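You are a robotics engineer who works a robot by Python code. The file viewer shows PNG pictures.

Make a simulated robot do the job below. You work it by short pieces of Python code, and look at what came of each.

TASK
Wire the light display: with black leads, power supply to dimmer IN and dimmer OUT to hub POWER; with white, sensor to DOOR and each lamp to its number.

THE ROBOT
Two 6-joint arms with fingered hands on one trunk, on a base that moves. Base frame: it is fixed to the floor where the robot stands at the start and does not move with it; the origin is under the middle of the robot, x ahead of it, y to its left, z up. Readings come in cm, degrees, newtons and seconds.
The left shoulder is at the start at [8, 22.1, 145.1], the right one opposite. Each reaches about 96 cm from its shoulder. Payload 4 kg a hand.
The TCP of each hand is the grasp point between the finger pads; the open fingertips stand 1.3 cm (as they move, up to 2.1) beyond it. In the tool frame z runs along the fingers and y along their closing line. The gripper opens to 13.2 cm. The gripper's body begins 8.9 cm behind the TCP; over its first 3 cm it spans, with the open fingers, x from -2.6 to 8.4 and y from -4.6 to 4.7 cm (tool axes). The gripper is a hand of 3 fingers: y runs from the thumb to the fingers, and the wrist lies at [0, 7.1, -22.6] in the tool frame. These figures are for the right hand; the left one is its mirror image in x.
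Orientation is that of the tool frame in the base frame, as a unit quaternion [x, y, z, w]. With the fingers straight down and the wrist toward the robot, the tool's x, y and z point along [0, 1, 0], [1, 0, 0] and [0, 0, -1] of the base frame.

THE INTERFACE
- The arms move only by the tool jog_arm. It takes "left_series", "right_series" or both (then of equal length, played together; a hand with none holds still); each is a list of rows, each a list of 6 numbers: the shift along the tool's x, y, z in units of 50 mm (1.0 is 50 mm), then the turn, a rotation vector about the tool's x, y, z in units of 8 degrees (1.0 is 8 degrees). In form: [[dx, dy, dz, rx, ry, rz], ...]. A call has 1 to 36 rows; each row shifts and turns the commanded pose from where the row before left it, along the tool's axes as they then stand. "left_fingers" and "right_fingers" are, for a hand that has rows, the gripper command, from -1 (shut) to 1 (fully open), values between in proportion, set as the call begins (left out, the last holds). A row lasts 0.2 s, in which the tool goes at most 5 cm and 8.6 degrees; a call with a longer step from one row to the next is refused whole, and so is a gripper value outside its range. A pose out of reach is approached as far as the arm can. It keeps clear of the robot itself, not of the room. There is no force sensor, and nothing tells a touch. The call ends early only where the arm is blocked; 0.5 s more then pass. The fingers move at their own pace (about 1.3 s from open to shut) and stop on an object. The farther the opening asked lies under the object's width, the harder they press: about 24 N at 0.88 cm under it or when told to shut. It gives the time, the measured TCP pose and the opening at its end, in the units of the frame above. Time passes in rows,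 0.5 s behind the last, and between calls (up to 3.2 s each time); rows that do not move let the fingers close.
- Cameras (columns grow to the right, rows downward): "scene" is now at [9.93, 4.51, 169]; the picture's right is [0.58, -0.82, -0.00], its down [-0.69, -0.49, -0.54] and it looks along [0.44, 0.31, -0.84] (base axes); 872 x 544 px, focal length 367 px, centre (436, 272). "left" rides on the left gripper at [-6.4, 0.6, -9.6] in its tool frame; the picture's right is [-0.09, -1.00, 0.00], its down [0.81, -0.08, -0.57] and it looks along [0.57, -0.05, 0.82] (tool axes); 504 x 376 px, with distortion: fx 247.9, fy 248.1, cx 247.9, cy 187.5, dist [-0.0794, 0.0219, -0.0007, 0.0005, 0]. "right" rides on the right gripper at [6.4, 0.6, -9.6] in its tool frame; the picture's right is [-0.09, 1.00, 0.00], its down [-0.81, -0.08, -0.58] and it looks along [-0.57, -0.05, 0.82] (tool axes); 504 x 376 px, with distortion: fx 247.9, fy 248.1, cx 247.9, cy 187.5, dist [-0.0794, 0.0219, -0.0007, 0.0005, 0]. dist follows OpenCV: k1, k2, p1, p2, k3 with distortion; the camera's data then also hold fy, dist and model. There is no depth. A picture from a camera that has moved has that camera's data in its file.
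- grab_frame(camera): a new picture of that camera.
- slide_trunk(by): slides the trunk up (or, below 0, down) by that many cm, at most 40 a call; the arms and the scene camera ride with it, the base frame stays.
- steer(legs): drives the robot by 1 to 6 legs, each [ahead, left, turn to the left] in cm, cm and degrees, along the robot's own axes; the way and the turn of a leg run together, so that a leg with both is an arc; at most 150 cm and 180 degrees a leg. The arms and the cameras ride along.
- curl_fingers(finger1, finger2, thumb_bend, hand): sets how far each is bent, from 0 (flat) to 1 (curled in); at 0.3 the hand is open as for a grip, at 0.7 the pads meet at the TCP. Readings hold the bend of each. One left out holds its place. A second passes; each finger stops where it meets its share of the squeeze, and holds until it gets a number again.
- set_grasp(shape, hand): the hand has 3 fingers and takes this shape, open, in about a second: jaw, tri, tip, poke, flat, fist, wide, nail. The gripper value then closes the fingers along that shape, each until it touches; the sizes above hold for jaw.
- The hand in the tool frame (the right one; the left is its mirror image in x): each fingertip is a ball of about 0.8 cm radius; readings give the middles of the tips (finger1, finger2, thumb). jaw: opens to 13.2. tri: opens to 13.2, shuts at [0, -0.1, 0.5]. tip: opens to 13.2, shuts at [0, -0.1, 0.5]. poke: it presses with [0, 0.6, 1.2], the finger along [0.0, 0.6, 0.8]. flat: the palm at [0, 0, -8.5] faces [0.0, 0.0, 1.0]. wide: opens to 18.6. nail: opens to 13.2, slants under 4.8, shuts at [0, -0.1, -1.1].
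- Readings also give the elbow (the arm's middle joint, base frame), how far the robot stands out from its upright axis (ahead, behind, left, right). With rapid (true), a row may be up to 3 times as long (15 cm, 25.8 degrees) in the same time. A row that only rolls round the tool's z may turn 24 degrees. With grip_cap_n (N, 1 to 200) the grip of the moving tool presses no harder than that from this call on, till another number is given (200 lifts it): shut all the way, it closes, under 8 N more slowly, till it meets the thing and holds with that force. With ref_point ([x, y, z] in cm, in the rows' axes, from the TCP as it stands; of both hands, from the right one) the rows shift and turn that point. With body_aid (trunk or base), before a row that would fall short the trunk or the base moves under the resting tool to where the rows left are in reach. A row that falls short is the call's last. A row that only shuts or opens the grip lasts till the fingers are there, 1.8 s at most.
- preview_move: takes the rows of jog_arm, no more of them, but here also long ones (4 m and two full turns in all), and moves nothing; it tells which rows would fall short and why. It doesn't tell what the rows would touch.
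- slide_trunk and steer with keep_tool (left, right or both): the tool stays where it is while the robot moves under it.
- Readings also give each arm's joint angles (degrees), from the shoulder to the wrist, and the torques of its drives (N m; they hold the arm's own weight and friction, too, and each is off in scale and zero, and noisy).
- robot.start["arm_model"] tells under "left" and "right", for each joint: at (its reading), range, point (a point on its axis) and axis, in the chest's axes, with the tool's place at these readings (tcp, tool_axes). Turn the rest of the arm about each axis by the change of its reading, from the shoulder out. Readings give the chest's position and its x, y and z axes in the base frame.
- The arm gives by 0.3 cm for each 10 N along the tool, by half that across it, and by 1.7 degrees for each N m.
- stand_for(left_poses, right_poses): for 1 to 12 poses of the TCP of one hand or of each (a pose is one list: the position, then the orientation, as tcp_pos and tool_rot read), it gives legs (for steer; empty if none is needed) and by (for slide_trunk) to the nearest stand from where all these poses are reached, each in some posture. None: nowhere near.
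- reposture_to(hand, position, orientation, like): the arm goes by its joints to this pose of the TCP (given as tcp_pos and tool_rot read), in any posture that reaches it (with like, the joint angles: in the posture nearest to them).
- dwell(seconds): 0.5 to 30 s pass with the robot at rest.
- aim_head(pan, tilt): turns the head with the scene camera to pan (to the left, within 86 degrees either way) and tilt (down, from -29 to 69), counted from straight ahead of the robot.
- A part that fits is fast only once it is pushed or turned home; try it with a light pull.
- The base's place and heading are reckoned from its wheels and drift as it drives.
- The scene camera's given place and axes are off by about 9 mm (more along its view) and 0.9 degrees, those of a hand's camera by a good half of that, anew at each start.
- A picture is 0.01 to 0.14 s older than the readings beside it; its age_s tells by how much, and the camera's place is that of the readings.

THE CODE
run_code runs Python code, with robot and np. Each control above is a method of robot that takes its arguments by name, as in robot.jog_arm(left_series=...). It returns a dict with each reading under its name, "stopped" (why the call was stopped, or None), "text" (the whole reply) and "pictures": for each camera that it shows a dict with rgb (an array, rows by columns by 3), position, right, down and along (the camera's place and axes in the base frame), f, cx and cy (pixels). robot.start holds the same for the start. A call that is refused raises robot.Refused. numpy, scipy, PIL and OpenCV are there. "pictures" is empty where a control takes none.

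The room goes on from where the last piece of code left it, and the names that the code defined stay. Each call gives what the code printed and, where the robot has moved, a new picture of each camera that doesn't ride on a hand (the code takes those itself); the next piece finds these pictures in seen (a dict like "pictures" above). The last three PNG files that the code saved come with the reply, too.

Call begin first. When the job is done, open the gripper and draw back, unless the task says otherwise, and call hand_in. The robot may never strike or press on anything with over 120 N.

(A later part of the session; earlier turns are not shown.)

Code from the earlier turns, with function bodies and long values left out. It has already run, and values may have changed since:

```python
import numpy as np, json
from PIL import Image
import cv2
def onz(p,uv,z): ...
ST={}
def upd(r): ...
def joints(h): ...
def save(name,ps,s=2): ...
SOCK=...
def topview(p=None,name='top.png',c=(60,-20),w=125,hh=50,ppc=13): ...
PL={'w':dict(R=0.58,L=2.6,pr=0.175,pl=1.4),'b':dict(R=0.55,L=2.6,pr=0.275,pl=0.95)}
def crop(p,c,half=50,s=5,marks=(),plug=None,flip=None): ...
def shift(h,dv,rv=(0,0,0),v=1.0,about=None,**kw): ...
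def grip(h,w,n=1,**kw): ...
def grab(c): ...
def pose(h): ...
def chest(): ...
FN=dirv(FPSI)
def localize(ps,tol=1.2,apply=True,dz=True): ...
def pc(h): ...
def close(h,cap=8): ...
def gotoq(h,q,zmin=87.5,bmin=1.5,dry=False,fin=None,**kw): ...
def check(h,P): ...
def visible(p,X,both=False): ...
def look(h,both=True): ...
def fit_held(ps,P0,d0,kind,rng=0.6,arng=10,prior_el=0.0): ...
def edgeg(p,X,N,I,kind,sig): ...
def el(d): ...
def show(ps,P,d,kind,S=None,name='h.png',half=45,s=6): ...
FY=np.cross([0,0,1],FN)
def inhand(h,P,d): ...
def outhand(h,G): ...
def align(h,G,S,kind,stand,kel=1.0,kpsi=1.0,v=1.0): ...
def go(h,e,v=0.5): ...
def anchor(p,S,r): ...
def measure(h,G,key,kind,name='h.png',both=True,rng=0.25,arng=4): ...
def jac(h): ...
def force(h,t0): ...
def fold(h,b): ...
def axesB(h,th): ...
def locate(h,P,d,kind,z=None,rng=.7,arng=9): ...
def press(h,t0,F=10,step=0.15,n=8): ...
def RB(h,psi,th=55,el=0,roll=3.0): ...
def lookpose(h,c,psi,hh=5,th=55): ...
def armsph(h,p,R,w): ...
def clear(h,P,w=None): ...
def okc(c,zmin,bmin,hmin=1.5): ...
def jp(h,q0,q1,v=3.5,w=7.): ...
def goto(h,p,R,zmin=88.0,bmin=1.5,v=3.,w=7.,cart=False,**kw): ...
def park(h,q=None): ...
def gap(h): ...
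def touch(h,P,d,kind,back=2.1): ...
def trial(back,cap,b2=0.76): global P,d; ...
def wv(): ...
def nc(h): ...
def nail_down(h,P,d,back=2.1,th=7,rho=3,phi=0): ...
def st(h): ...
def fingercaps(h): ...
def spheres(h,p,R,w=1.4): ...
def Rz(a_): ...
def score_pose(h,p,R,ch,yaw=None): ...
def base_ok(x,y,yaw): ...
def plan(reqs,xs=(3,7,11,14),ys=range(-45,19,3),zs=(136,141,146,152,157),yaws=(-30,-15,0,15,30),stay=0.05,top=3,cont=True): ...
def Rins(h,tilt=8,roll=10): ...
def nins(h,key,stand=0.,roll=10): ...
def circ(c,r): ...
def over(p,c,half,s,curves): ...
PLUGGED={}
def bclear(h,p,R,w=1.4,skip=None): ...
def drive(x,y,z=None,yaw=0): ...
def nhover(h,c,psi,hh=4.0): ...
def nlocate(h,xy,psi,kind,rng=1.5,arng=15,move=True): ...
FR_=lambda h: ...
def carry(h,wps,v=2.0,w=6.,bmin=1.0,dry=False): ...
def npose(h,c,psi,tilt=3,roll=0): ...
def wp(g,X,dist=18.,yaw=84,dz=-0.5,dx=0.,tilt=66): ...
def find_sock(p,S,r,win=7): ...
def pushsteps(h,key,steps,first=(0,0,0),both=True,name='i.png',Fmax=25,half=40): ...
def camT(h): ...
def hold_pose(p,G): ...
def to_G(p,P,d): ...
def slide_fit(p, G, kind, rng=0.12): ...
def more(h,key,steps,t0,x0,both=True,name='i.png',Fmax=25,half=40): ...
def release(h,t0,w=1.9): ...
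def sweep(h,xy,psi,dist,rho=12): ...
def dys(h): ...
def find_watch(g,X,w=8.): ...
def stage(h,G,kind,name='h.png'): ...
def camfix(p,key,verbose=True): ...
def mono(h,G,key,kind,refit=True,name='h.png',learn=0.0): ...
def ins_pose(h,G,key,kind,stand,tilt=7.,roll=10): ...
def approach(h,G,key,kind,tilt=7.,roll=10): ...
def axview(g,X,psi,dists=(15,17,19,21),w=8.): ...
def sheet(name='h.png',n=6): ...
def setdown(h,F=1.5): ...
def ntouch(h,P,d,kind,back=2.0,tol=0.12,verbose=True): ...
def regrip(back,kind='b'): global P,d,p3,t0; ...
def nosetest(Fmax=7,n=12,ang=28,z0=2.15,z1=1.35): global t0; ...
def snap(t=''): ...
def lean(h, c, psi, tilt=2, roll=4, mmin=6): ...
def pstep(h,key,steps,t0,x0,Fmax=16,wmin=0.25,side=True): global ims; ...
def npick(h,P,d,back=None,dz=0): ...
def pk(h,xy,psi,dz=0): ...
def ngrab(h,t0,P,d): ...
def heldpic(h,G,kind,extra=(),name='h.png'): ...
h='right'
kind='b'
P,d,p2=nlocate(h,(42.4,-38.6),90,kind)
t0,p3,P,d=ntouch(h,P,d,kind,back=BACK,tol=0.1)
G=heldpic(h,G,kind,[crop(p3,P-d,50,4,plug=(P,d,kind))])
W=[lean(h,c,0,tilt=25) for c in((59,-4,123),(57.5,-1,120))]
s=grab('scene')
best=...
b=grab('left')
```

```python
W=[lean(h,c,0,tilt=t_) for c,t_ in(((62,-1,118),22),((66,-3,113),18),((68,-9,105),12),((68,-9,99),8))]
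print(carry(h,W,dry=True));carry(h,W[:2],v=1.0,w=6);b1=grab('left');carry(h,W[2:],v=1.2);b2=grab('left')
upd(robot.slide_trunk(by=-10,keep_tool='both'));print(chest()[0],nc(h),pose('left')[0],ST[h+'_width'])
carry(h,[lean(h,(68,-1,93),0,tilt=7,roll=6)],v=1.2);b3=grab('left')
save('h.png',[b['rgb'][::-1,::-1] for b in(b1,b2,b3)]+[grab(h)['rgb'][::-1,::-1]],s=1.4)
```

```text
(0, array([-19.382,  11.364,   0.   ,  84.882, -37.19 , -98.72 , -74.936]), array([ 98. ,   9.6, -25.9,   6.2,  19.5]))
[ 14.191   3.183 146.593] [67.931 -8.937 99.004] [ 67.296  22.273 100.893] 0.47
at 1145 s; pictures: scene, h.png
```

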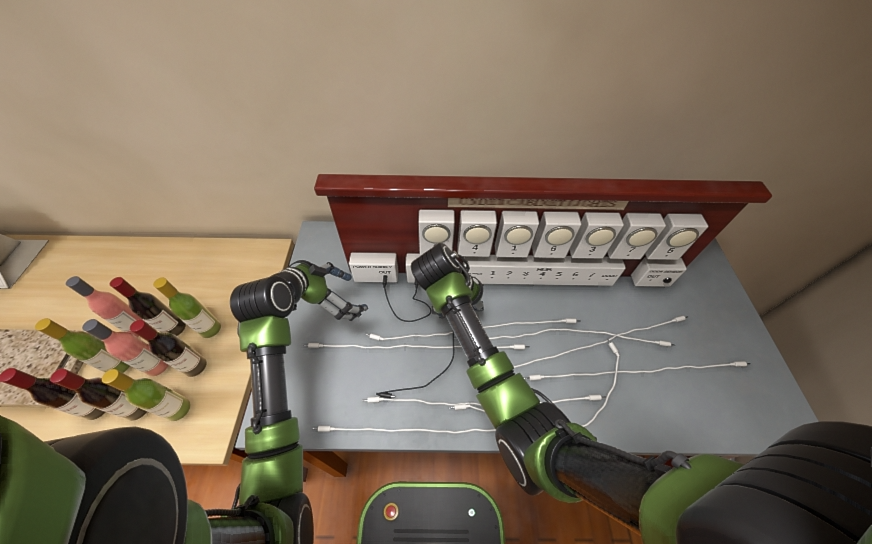

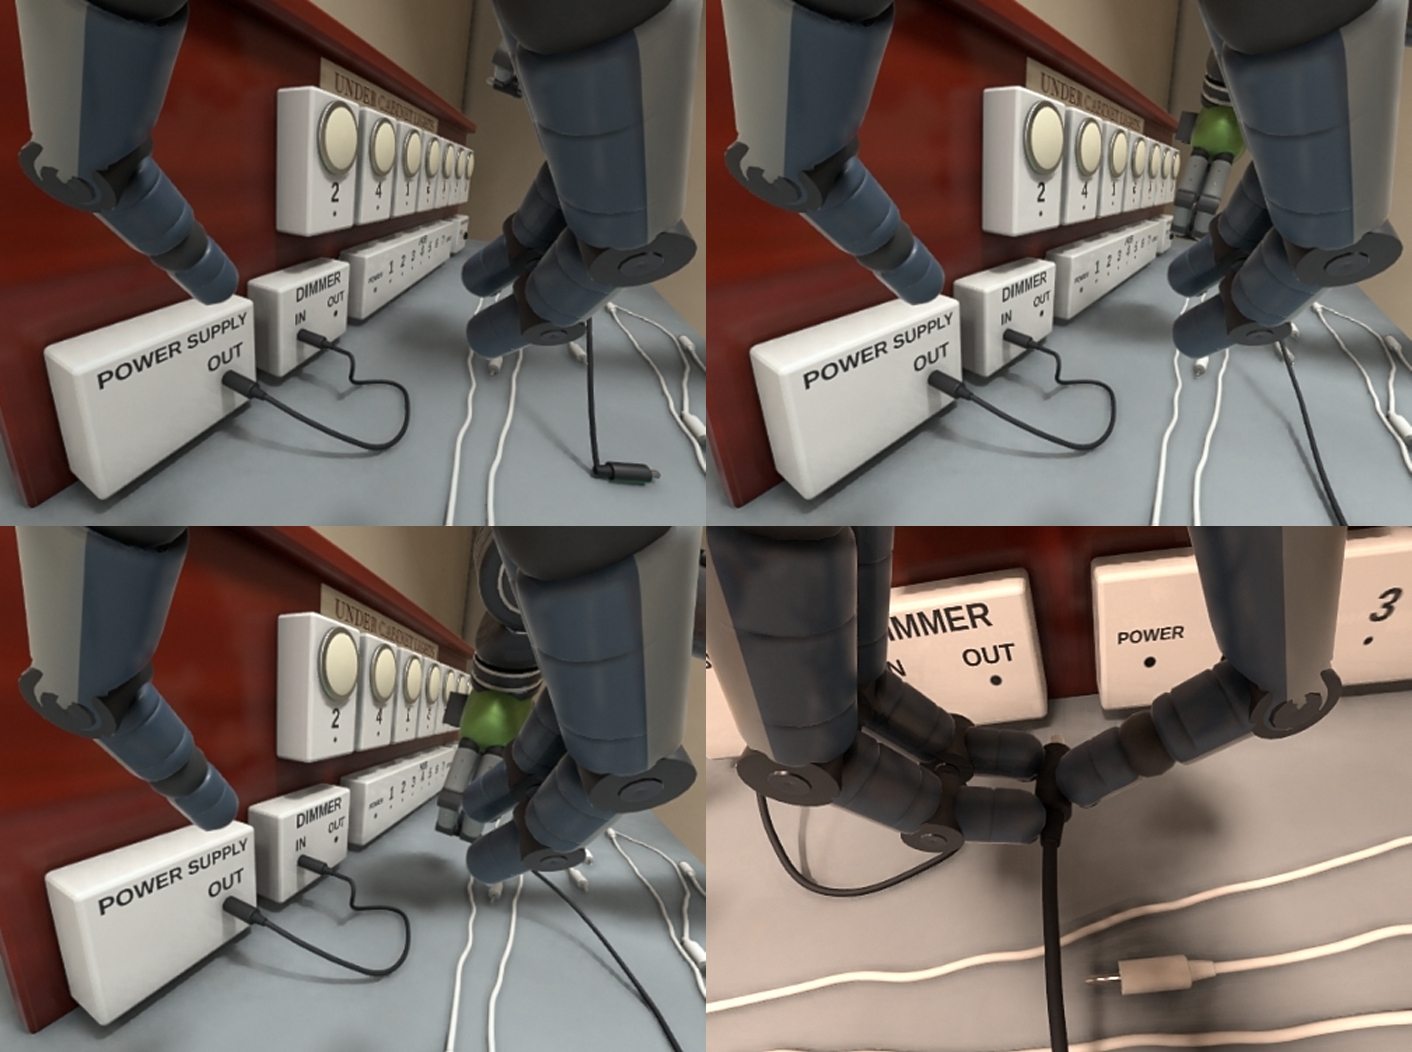

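```python
def approach(h,G,key,kind,tilt=7.5,roll=10,pre=True):
    pl=PL[kind]['pl']
    pp,R=ins_pose(h,G,key,kind,-pl,tilt,roll);print('seated clearance',bclear(h,pp,R,0.5),'open',bclear(h,pp,R,1.7),'margin %.0f'%score_pose(h,pp,R,chest()[0])[0],'el %.1f'%el(R@G[1]))
    if pre: carry(h,[ins_pose(h,G,key,kind,3.0,tilt,roll)],bmin=0.3)
    upd(robot.dwell(seconds=.5))
    G,e,p=mono(h,G,key,kind,refit=False,learn=0.8,name=None)
    go(h,(e[0]-1.3,e[1],e[2]),v=0.8);upd(robot.dwell(seconds=.5))
    G,e,p=mono(h,G,key,kind,learn=0.5,name=None)
    go(h,(e[0]-0.65,e[1],e[2]),v=0.3);upd(robot.dwell(seconds=.5))
    G,e,p=mono(h,G,key,kind,refit=False,name=None)
    go(h,(e[0]-0.3,e[1],e[2]),v=0.2);upd(robot.dwell(seconds=.5))
    G,e,p=mono(h,G,key,kind,refit=False,name=None);P1,d1=hold_pose(p,G);print('w',ST[h+'_width'])
    Image.fromarray(np.hstack([crop(p,P1+d1*0.4,30,7,plug=(P1,d1,kind),marks=[SOCK[key]]),crop(p,P1+d1*0.4,30,7)])).save('a.png')
    return G,e,p
G=heldpic(h,G,kind,name='g.png')
G,ps=stage(h,G,kind);print(ST[h+'_width'],dys(h))
```

```text
G [-1.61 -0.32 -0.69] yaw -6.2 pitch 2.3
watch (21, 75, 1.5, 0, 50) m 14 [91.   1.4  5.5 30.8  1.8]
G [-1.66 -0.37 -0.52] yaw -7.4 pitch 3.5 fit 52 ax 0.02
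0.43 (np.float64(2.1100000000000003), np.float64(2.05))
at 1148 s; pictures: scene, g.png, h.png
```

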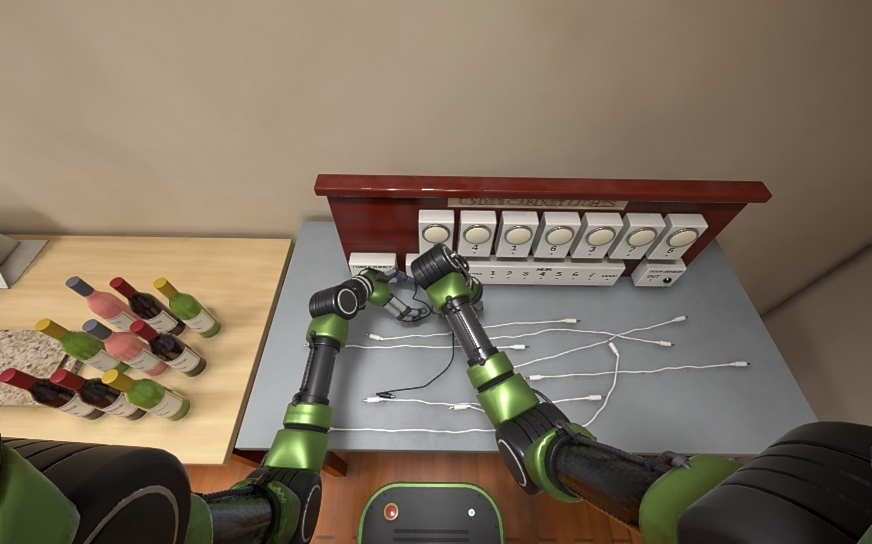

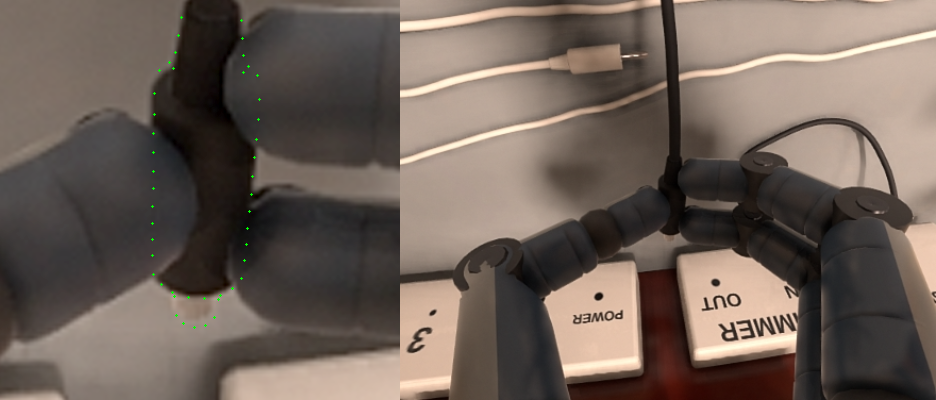

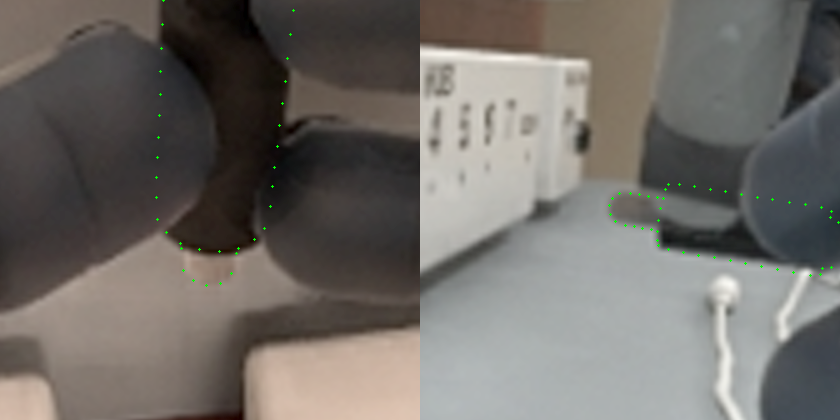

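```python
key='DOUT'
shift('left',(-1,10,1),v=3)
G,e,p=approach(h,G,key,kind,tilt=7.5,roll=12)
t0=np.array(ST[h+'_joint torques']);x0=pose(h)[0];ims=[]
if max(abs(e[1]),abs(e[2]))<0.1:
    pstep(h,key,[(0.25,e[1],e[2]),0.2,0.2,0.2,0.2],t0,x0,Fmax=7);sheet()
```

```text
seated clearance (-0.32, 16) open (-0.32, 16) margin 25 el 2.3
DOUT gap,left,up [3.03 0.02 0.05] psi -0.4 el 2.2 dt [-0.01  0.05 -0.01] ['DOUT'] rms 0.00 slide 0
DOUT gap,left,up [ 1.28 -0.14 -0.07] psi -0.3 el 2.2 dt [ 0.01 -0.1  -0.01] ['DOUT'] rms 0.00 slide [0.01 0.01 0.01]
DOUT gap,left,up [ 0.7  -0.08  0.03] psi -0.2 el 2.2 dt [-0.05 -0.06 -0.09] ['DOUT'] rms 0.00 slide 0
DOUT gap,left,up [0.29 0.08 0.03] psi -0.3 el 2.3 dt [-0.02  0.02 -0.02] ['DOUT'] rms 0.00 slide 0
w 0.43
+ (0.25, np.float64(0.08297199999671988), np.float64(0.03174437874741898)) [0.21 0.09 0.13] F [ 0.2 -0.3  0.2] w 0.43 dy 2.11 2.05
+ 0.2 [0.31 0.11 0.08] F [1.9 0.7 0.2] w 0.43 dy 2.11 2.05
+ 0.2 [0.44 0.14 0.04] F [3.8 1.  0.5] w 0.43 dy 2.11 2.05
+ 0.2 [0.62 0.09 0.01] F [ 6.2 -0.4 -0.9] w 0.42 dy 2.11 2.05
+ 0.2 [0.67 0.08 0.02] F [ 7.3 -0.6 -0.7] w 0.42 dy 2.11 2.05
at 1159 s; pictures: scene, a.png, h.png
```

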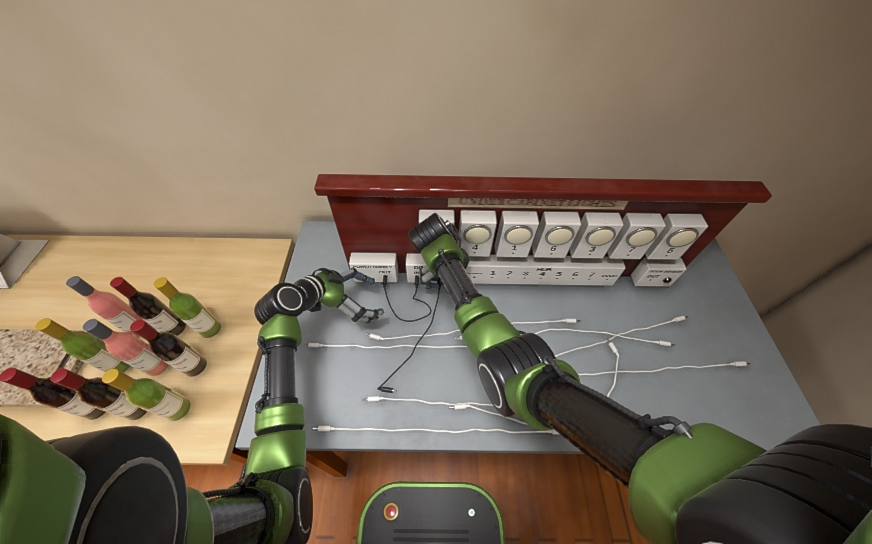

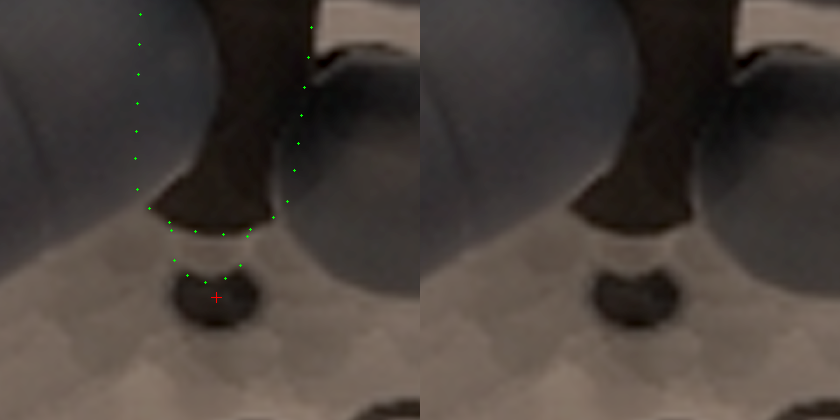

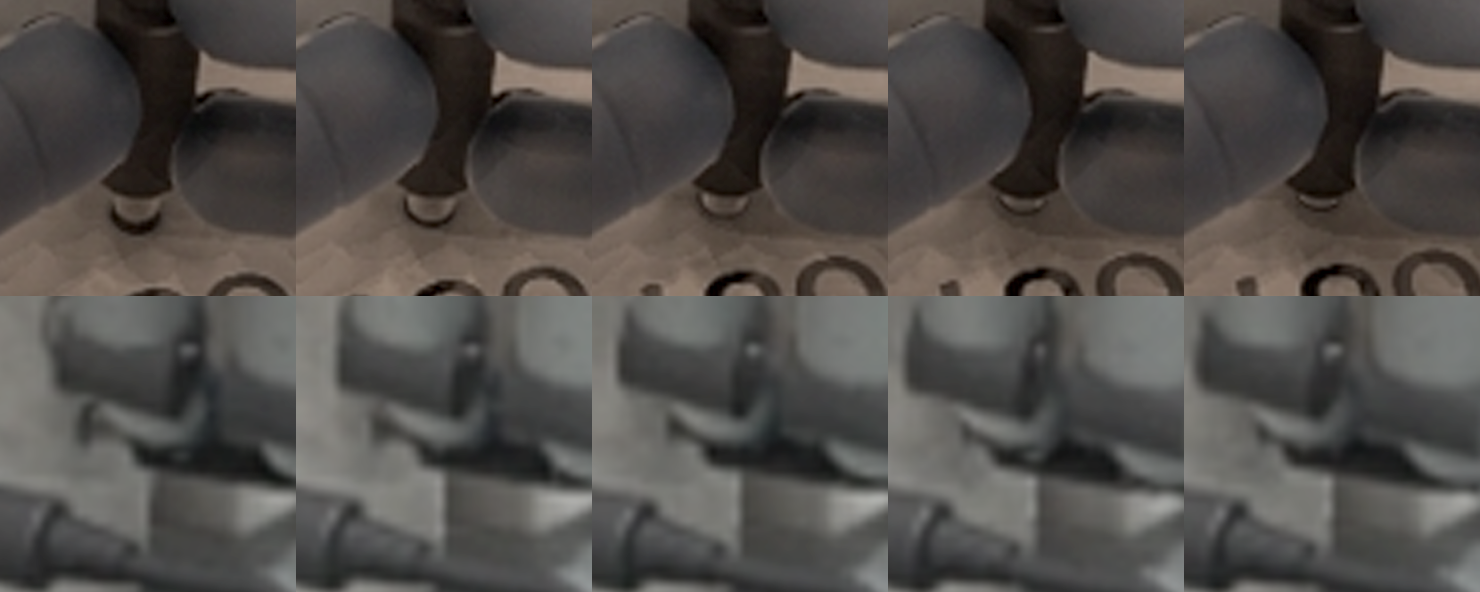

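```python
ims=[]
shift(h,(0,0,0),-1.2*FY,about=SOCK[key]-FN*1.0)
pstep(h,key,[0.2,0.2,0.2,0.2,0.2,0.2],t0,x0,Fmax=15);sheet()
```

```text
+ 0.2 [0.87 0.21 0.01] F [10.6 -0.9 -0.4] w 0.42 dy 2.11 2.05
+ 0.2 [ 1.24  0.1  -0.01] F [ 8.1 -0.6 -0.5] w 0.42 dy 2.11 2.05
+ 0.2 [1.29 0.08 0.01] F [10.4 -0.2 -0.6] w 0.42 dy 2.11 2.05
+ 0.2 [1.29 0.07 0.01] F [12.4 -1.4  0.7] w 0.42 dy 2.11 2.05
+ 0.2 [1.28 0.05 0.01] F [10.5 -2.8  8.1] w 0.39 dy 1.98 1.92
+ 0.2 [1.28 0.02 0.02] F [ 8.5 -3.4 13. ] w 0.39 dy 1.98 1.92
at 1164 s; pictures: scene, h.png
```

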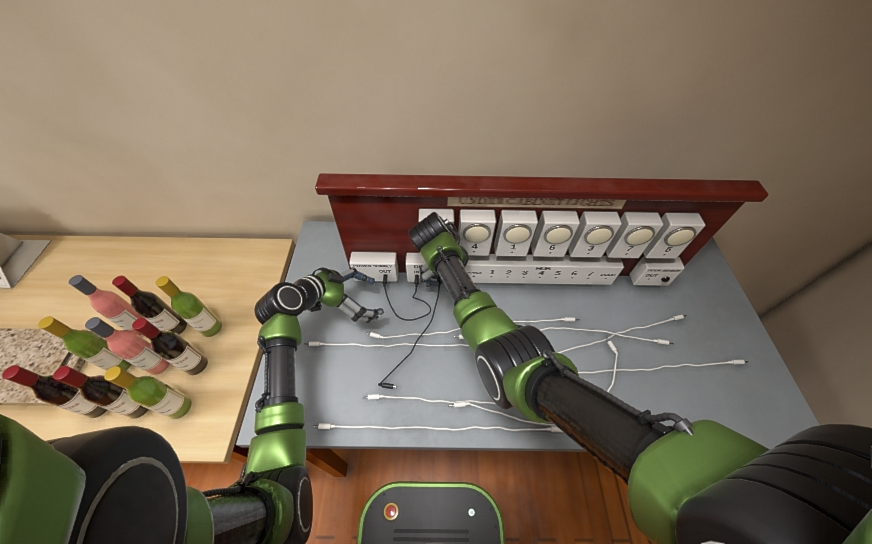

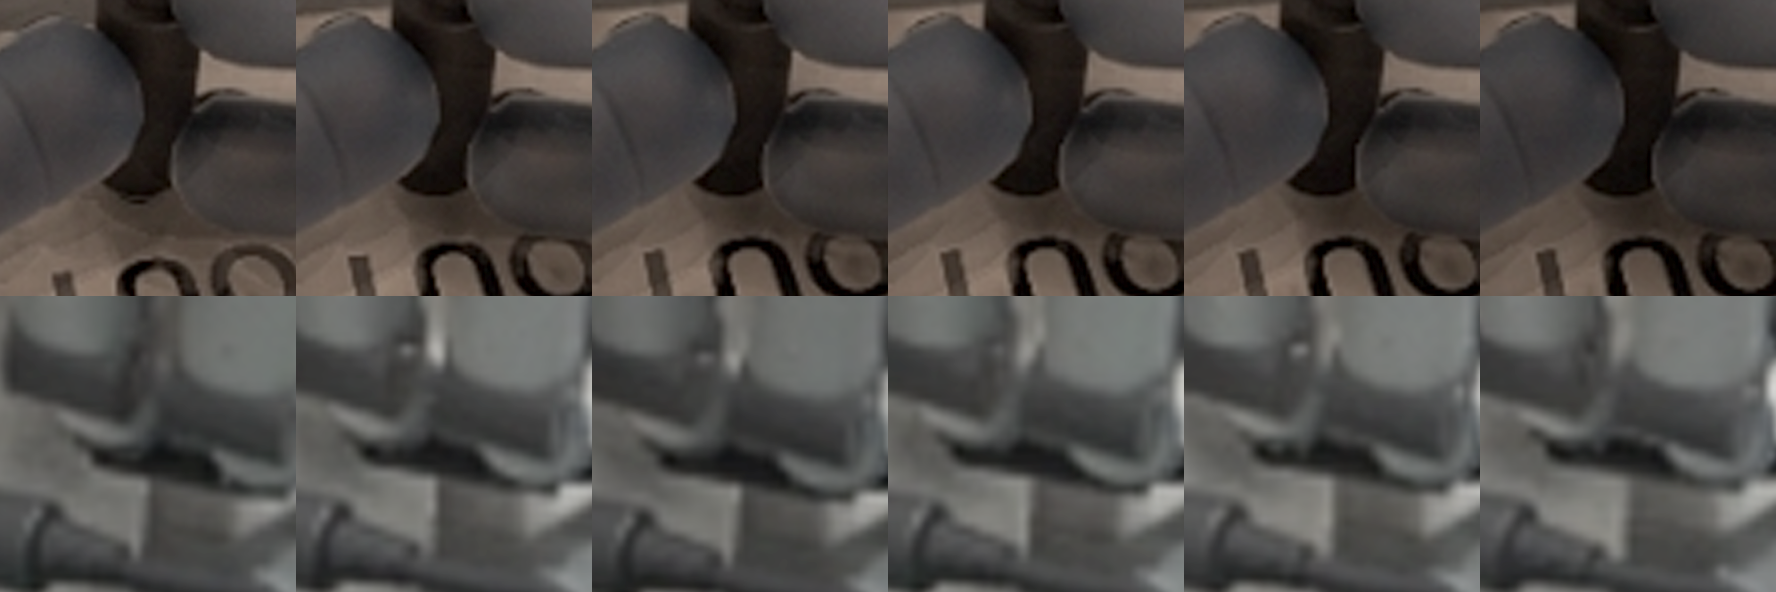

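```python
go(h,(-0.6,0,0),v=0.3);print(force(h,t0).round(1))
def release(h,t0,w=1.7):
    f=force(h,t0)
    if f[0]>3: go(h,(-min(0.8,(f[0]-2)/19),0,0),v=0.3)
    print('unloaded',force(h,t0).round(1))
    grip(h,w,7,grip_cap_n=5)
    p,R=pose(h);shift(h,-R[:,2]*2.0-FN*0.4,v=0.7);shift(h,-R[:,2]*1.0-FN*3,v=1.5)
release(h,t0)
PLUGGED[key]=1
shift(h,(-3,-1.0,3),v=2);upd(robot.dwell(seconds=.5))
a=grab(h);b=grab('left')
Image.fromarray(np.hstack([crop(a,SOCK[key]-FN,30,7,plug=(SOCK[key],FN,'b'))[::-1,::-1],crop(b,SOCK[key]-FN+[0,3,0],42,5)[::-1,::-1]])).save('h.png')
park('right');park('left');topview()
```

```text
[8.9 0.2 0. ]
unloaded [ 3.  -0.2 -0.1]
at 1180 s; pictures: scene, h.png, top.png
```

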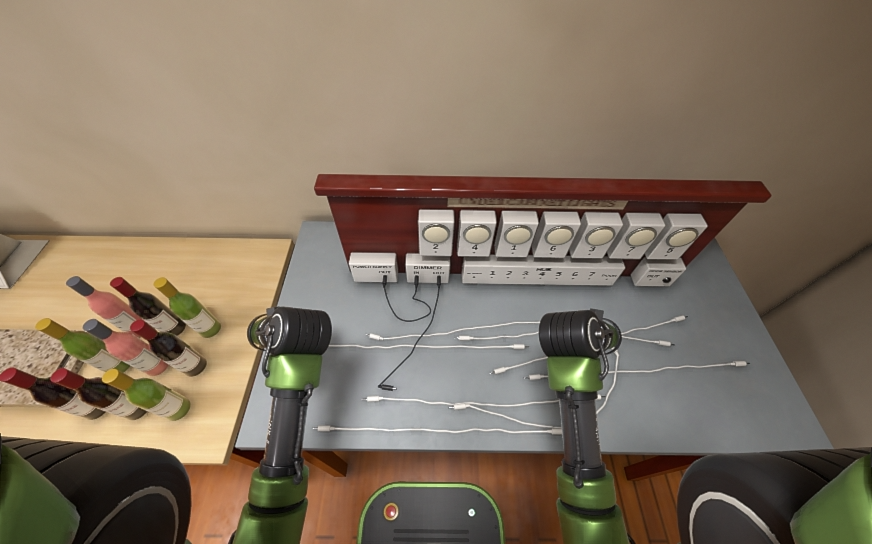

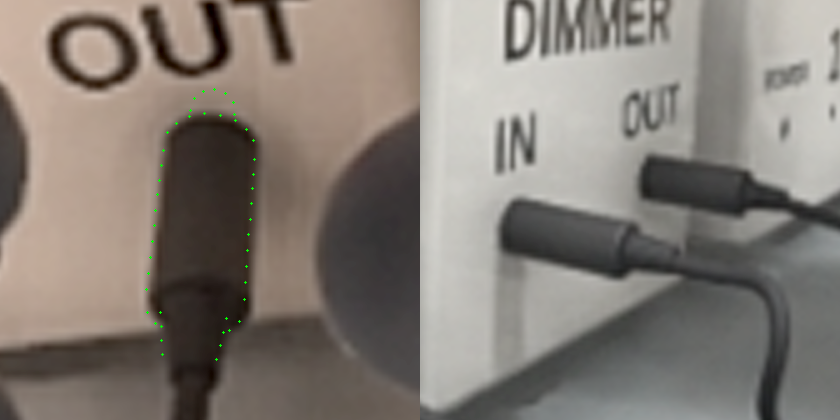

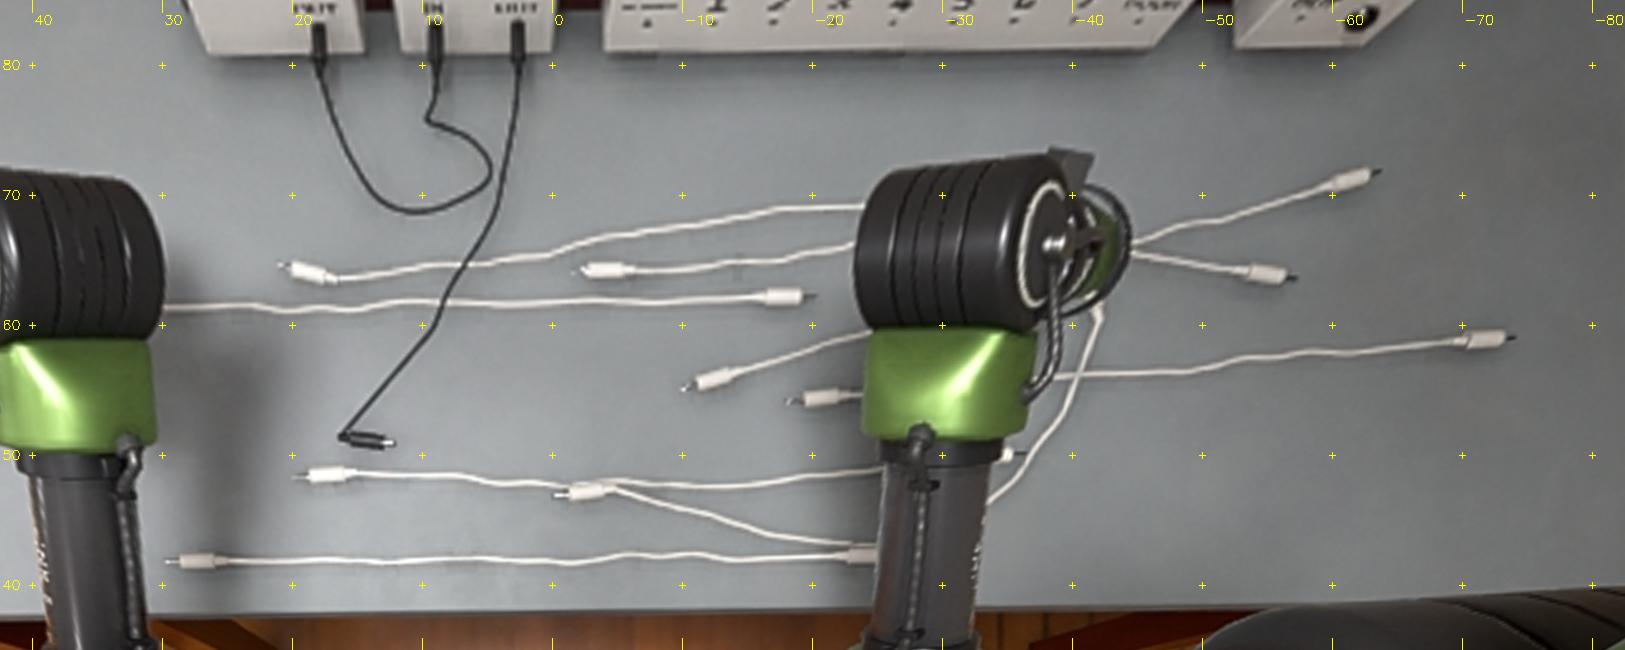

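```python
h='left'
pa=sweep(h,(48.4,9.8),-90,2.3)
P,d,p2=nlocate(h,(51.1,13.8),-100,kind)
Image.fromarray(np.hstack([crop(p2,P-d,60,5,plug=(P,d,kind)),cv2.resize(p2['rgb'],(804,600))])).save('h.png')
plan([npick(h,P,d),nins(h,'POW',0),nins(h,'POW',4)])
```

```text
[ 0.3 -0.2 -1.6] [86.56 86.66 86.03]
Traceback (most recent call last):
  File "code149", line 3, in <module>
    P,d,p2=nlocate(h,(51.1,13.8),-100,kind)
           ~~~~~~~^^^^^^^^^^^^^^^^^^^^^^^^^
  File "code73", line 9, in nlocate
    goto(h,*nhover(h,xy,psi)); upd(robot.dwell(seconds=.5))
    ~~~~^^^^^^^^^^^^^^^^^^^^^
  File "code56", line 25, in goto
    if q is None or margin(h,q)<0: raise RuntimeError('no ik %s'%q)
                                   ^^^^^^^^^^^^^^^^^^^^^^^^^^^^^^^^
RuntimeError: no ik [ -19.653  -19.794    0.     118.763   -2.074  -60.649 -172.374]
at 1194 s; pictures: scene
```

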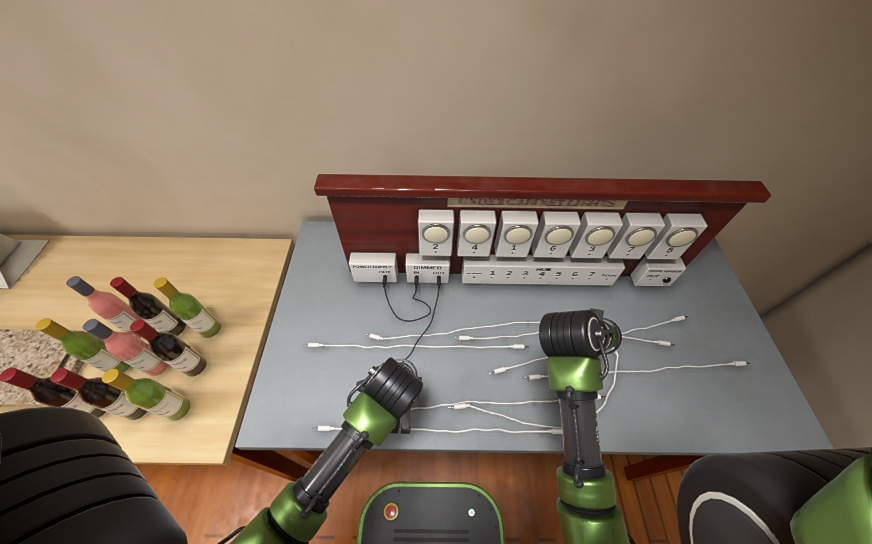

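```python
goto(h,*nhover(h,(51.1,13.8),-88));upd(robot.dwell(seconds=.5))
P,d,p2=nlocate(h,(51.1,13.8),-100,kind,move=False)
Image.fromarray(np.hstack([crop(p2,P-d,60,5,plug=(P,d,kind)),cv2.resize(p2['rgb'],(804,600))])).save('h.png')
plan([npick(h,P,d),npick(h,P,d,dz=4),nins(h,'POW',0),nins(h,'POW',4)])
plan([npick(h,P,d),npick(h,P,d,dz=4)])
```

```text
plug [50.84 12.76 85.65] psi -97.2 fit 27 clear (17.12, 2) margin 4
[ 14.4  14.    9.  146.  -15. ] [[-18, -25, 117, -14, -58, -153], [-18, -25, 123, -13, -64, -155], [-24, 42, 39, -29, -94, -50], [-26, 34, 53, -28, -101, -50]]
[ 14.  14.  12. 152. -30.] [[-9, -30, 109, -21, -48, -142], [-9, -31, 117, -19, -54, -145], [-11, 35, 41, -28, -91, -46], [-14, 28, 54, -28, -96, -46]]
[ 13.4  14.    9.  157.  -30. ] [[-1, -29, 100, -18, -37, -149], [-1, -32, 109, -16, -43, -152], [-8, 36, 30, -29, -81, -43], [-11, 27, 46, -28, -88, -44]]
[ 17.2  14.   -9.  157.    0. ] [[7, -18, 93, 18, -42, 152], [7, -20, 102, 16, -48, 155]]
[ 18.9  14.  -12.  146.    0. ] [[14, -21, 114, 18, -61, 151], [14, -21, 121, 17, -67, 153]]
[ 17.  11. -12. 146.   0.] [[13, -16, 111, 17, -61, 153], [13, -16, 117, 16, -68, 155]]
at 1196 s; pictures: scene, h.png
```

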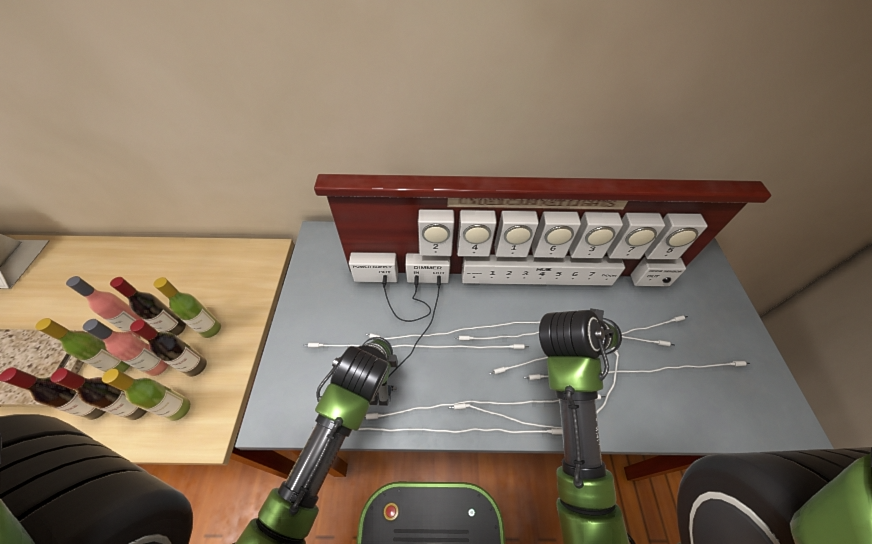

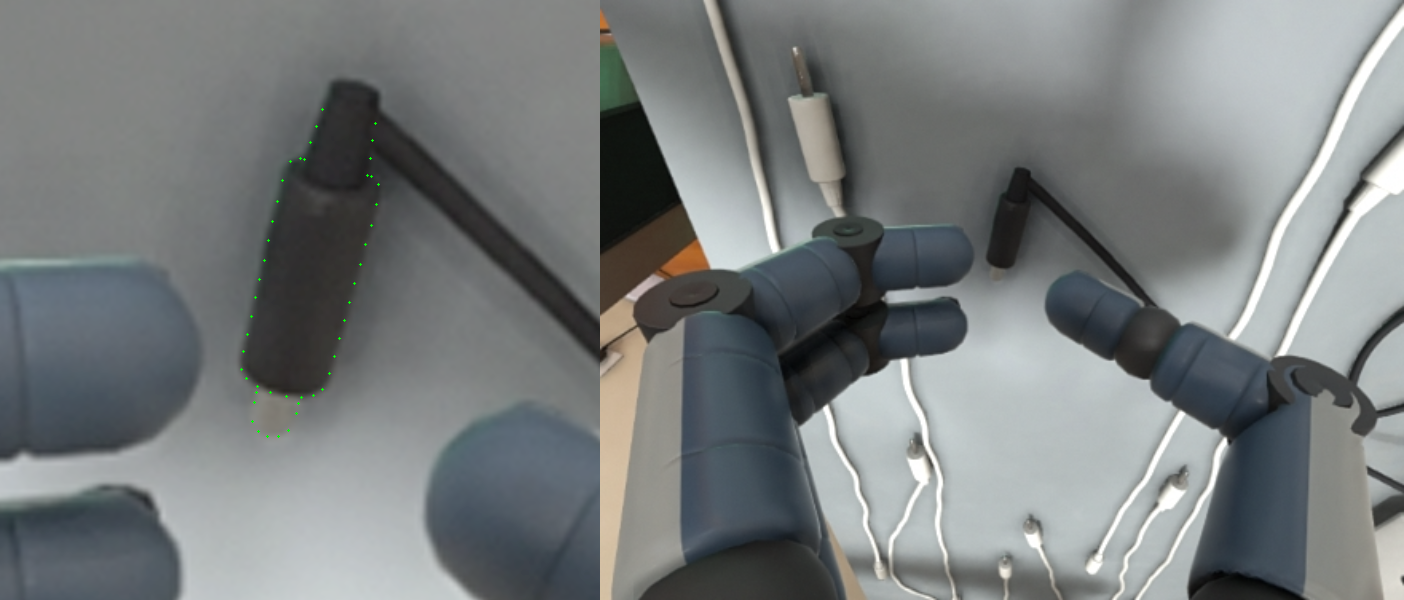

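```python
print(score_pose(*nins(h,'POW',0),chest()[0]))
grip(h,1.45,6,grip_cap_n=5)
t0,p3,P,d=ntouch(h,P,d,kind,back=1.68,tol=0.1)
Image.fromarray(np.hstack([crop(p3,P-d,60,5,plug=(P,d,kind)),cv2.resize(p3['rgb'],(804,600))])).save('h.png');st(h)
```

```text
(-99, None)
touch F [-1.6 -0.6 -4.6] z [86.1  86.2  86.17] back 1.51 lat -0.15 dpsi 1.0 fit 26
touch F [ 0.7 -0.3 -3.7] z [86.13 86.24 86.11] back 1.61 lat -0.09 dpsi 0.3 fit 25
tips [[1.56, -1.06], [1.51, -1.13], [-1.61, -1.21]] dy 3.17 3.12 z [86.13 86.24 86.11]
at 1204 s; pictures: scene, h.png
```

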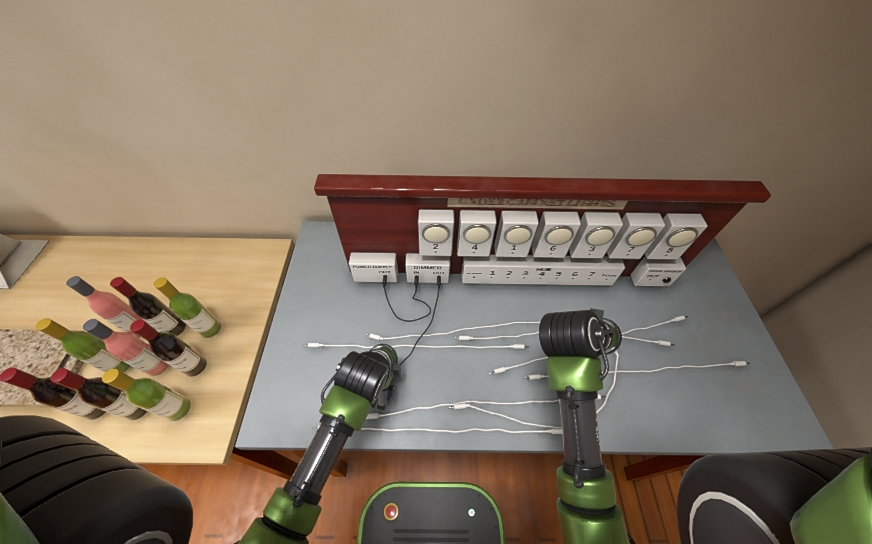

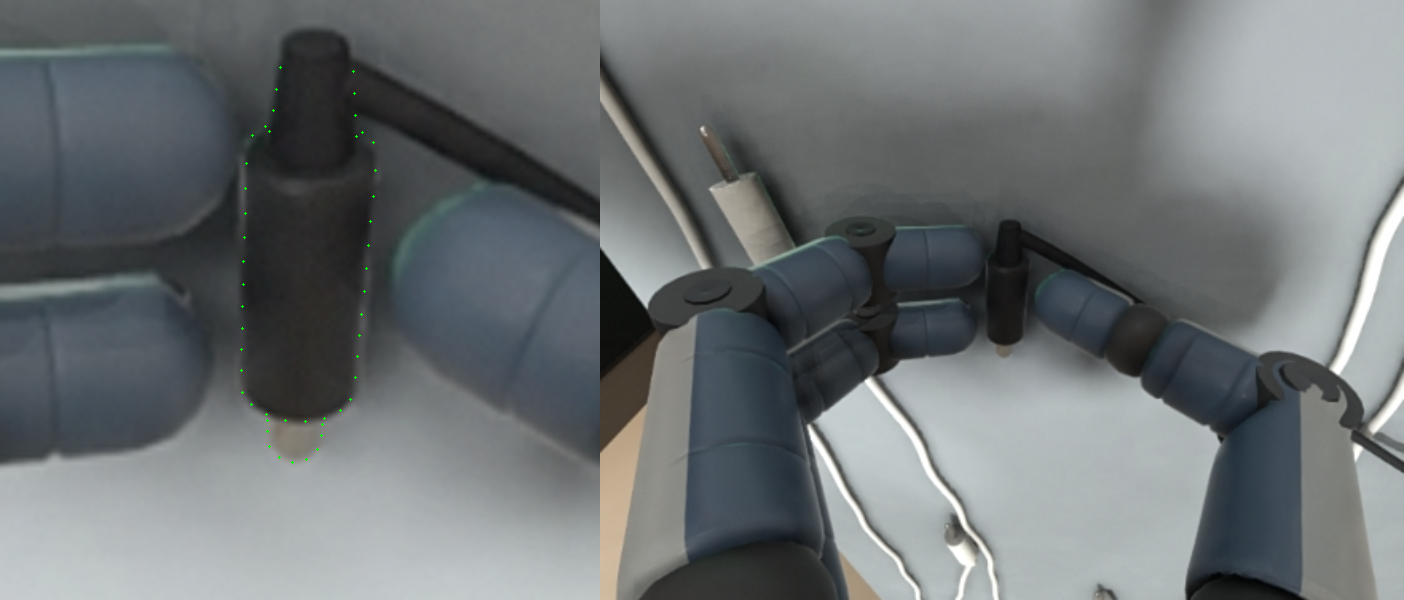

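```python
G,ok=ngrab(h,t0,P,d);print(ok)
G=heldpic(h,G,kind)
```

```text
shut w 0.62 up w 0.53 dy 2.08 2.00
True
G [ 1.71 -0.12 -0.72] yaw -4.7 pitch 2.3
at 1209 s; pictures: scene, h.png
```

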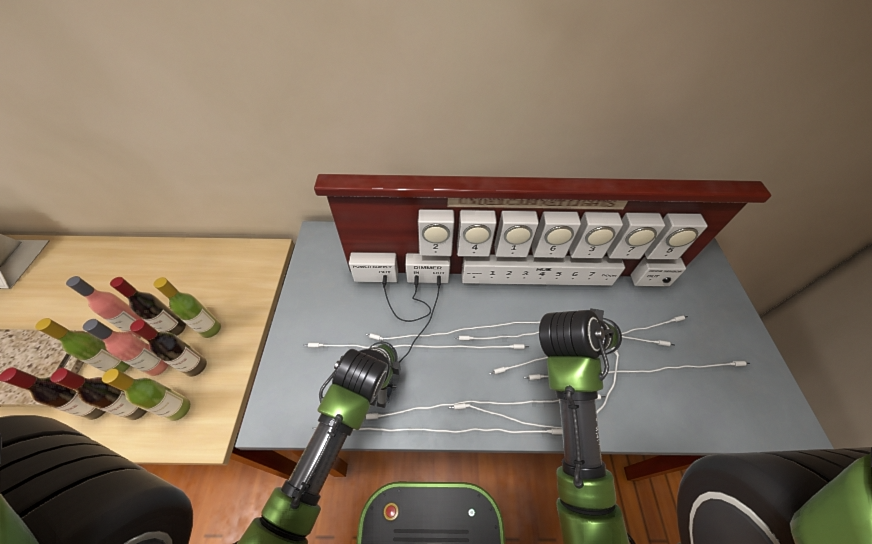

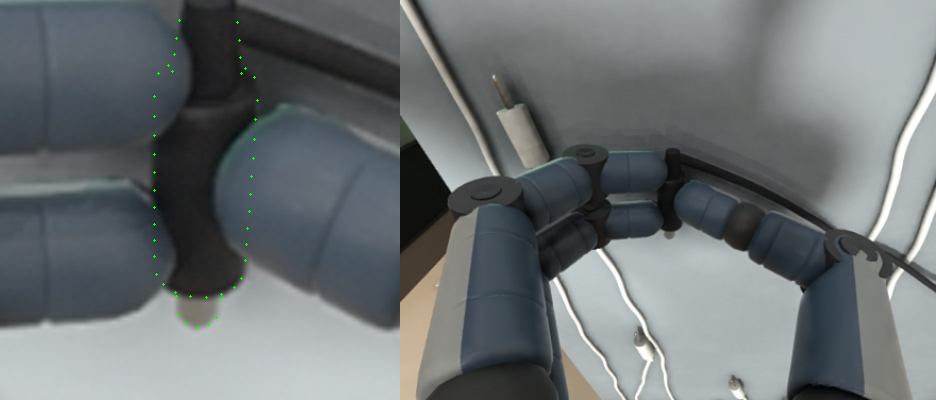

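```python
shift(h,(1,-1,3.5),(0,0,8),v=1.2)
drive(14.2,-7,None,0.5)
print(nc(h),ST[h+'_width']);localize([grab('right'),grab('scene')] if False else [grab('right')])
W=[lean(h,c,a_,tilt=t_) for c,a_,t_ in(((54,-4,92),-75,2),((59,-10,93),-40,4),((67,-9,93),-3,7))]
print(carry(h,W,dry=True));carry(h,W,v=1.6)
G=heldpic(h,G,kind,name='g.png')
G,ps=stage(h,G,kind);print(ST[h+'_width'],dys(h))
```

```text
chest [ 14.3  -7.  146.5] 0.3
[52.202  3.247 91.115] 0.46
localize [0.179 0.003 0.047 0.067] n [7] rms 0.11
(0, array([ -35.285,   20.668,    0.   ,   78.327,  -36.498, -108.938,  -67.341]), array([ 90.7,  10.8, -19. ,  16.3,   7.1]))
G [ 1.67 -0.16 -0.69] yaw -4.1 pitch 2.4
watch (21, 65, 1.5, -5, 50) m 16 [ 91.1   6.8 -38.3 -15.8   1.9]
G [ 1.69 -0.14 -0.61] yaw -3.7 pitch 2.2 fit 51 ax 0.00
0.47 (np.float64(2.05), np.float64(1.96))
at 1221 s; pictures: scene, g.png, h.png
```

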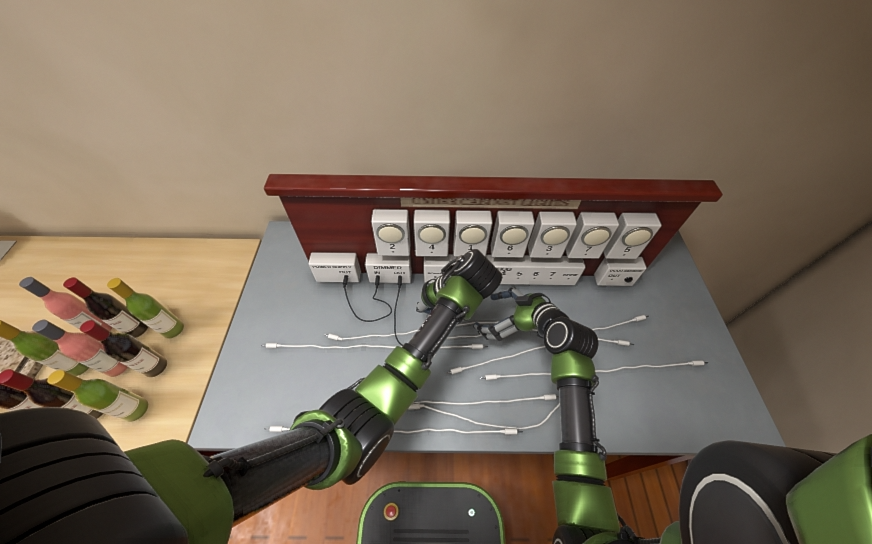

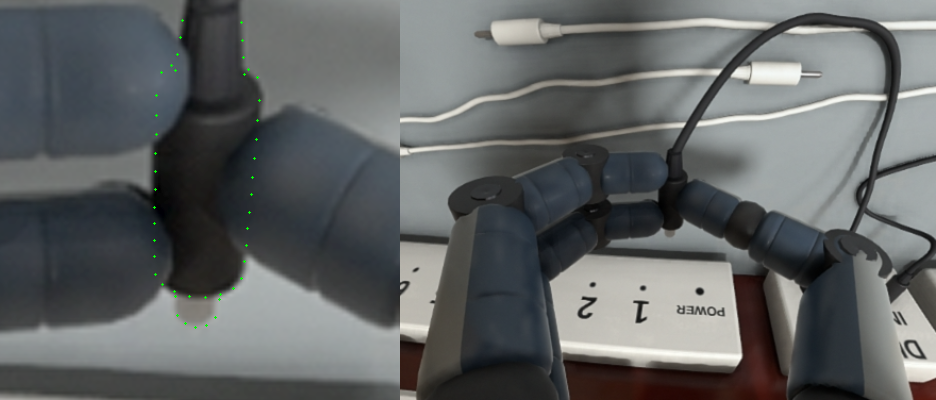

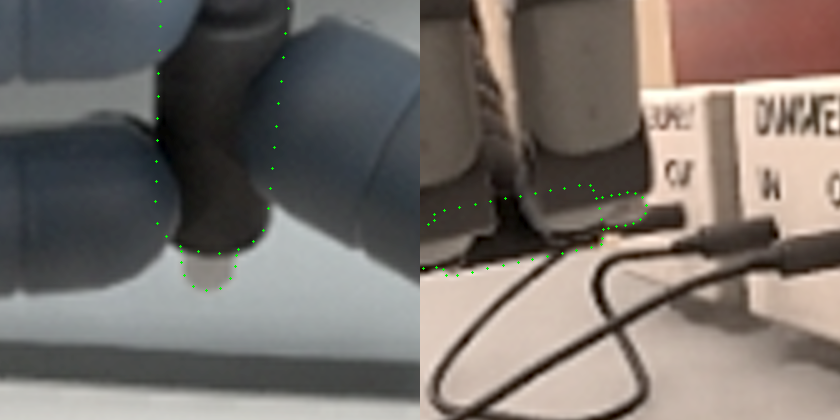

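```python
def autotilt(h,G,key,kind,roll,cmin=-0.12):
    for tl in np.arange(3,12,0.5):
        pp,R=ins_pose(h,G,key,kind,-PL[kind]['pl'],tl,roll);C,r=spheres(h,pp,R,0.5)
        c,i=bclear(h,pp,R,0.5)
        if (c>=cmin or 4<=i<=15) and el(R@G[1])>0.5: return tl
    return tl
def push(h,key,kind,e,side=True,Fmax=17,step=0.2):
    global ims,t0,x0
    t0=np.array(ST[h+'_joint torques']);x0=pose(h)[0];ims=[];need=e[0]+PL[kind]['pl'];w0=ST[h+'_width'];home=0
    for k in range(18):
        f=pstep(h,key,[(0.25,e[1],e[2]) if k==0 else step],t0,x0,side=side);tr=(pose(h)[0]-x0)@FN
        if ST[h+'_width']<w0-0.18 or min(dys(h))<1.55: print('grip changed');break
        if tr>need-0.13: home+=1
        if home>=2 or (home and f[0]>12): print('home %.2f of %.2f'%(tr,need));return True
        if tr<e[0]+0.2 and f[0]>6.5: print('not entering');break
        if f[0]>Fmax or abs(f[2])>6 or abs(f[1])>6: print('force limit %.2f of %.2f'%(tr,need));break
    return False
def sheet2(name='h.png',n=6):
    global ims
    if len(ims)>n: ims=[ims[i] for i in np.unique(np.round(np.linspace(0,len(ims)-1,n)).astype(int))]
    sheet(name,n)
key='POW';shift('right',(-1,-8,1),v=3)
tl=autotilt(h,G,key,kind,8);print(tl)
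G,e,p=approach(h,G,key,kind,tilt=tl,roll=8)
if max(abs(e[1]),abs(e[2]))<0.12:
    okp=push(h,key,kind,e);sheet2()
```

```text
7.0
seated clearance (-0.18, 4) open (-0.14, 4) margin 22 el 4.2
POW gap,left,up [3.08 0.22 0.29] psi -0.0 el 3.8 dt [-0.01 -0.06 -0.1 ] ['POW', 'H1'] rms 0.14 slide 0
POW gap,left,up [1.3  0.01 0.05] psi -0.1 el 3.8 dt [-0.01 -0.05 -0.01] ['POW'] rms 0.00 slide [-0.02  0.01 -0.01]
POW gap,left,up [ 0.63 -0.07 -0.03] psi -0.1 el 3.8 dt [-0.   -0.03 -0.  ] ['POW'] rms 0.00 slide 0
POW gap,left,up [0.29 0.01 0.02] psi -0.1 el 3.8 dt [-0.03 -0.01 -0.04] ['POW'] rms 0.00 slide 0
w 0.46
+ (0.25, np.float64(0.011558448795927372), np.float64(0.016043810015261784)) [ 0.28  0.12 -0.02] F [-0.   0.   0.1] w 0.46 dy 2.05 2.03
+ 0.2 [0.4  0.04 0.09] F [ 0.6  1.7 -0.4] w 0.46 dy 2.15 2.13
+ 0.2 [0.48 0.06 0.06] F [ 2.3  1.2 -1.8] w 0.47 dy 2.15 2.13
+ 0.2 [0.64 0.09 0.07] F [ 4.   1.  -1.4] w 0.47 dy 2.15 2.13
+ 0.2 [0.73 0.17 0.  ] F [ 6.8  1.  -1.5] w 0.47 dy 2.15 2.13
+ 0.2 [0.75 0.17 0.01] F [8.4 0.7 0.8] w 0.47 dy 2.15 2.13
+ 0.2 [0.78 0.19 0.01] F [10.7  1.  -2.5] w 0.47 dy 2.15 2.13
+ 0.2 [0.77 0.2  0.02] F [8.9 1.1 4. ] w 0.47 dy 2.15 2.13
+ 0.2 [0.81 0.2  0.08] F [ 8.1  1.1 11.3] w 0.47 dy 2.15 2.13
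force limit 0.81 of 1.24
at 1235 s; pictures: scene, a.png, h.png
```

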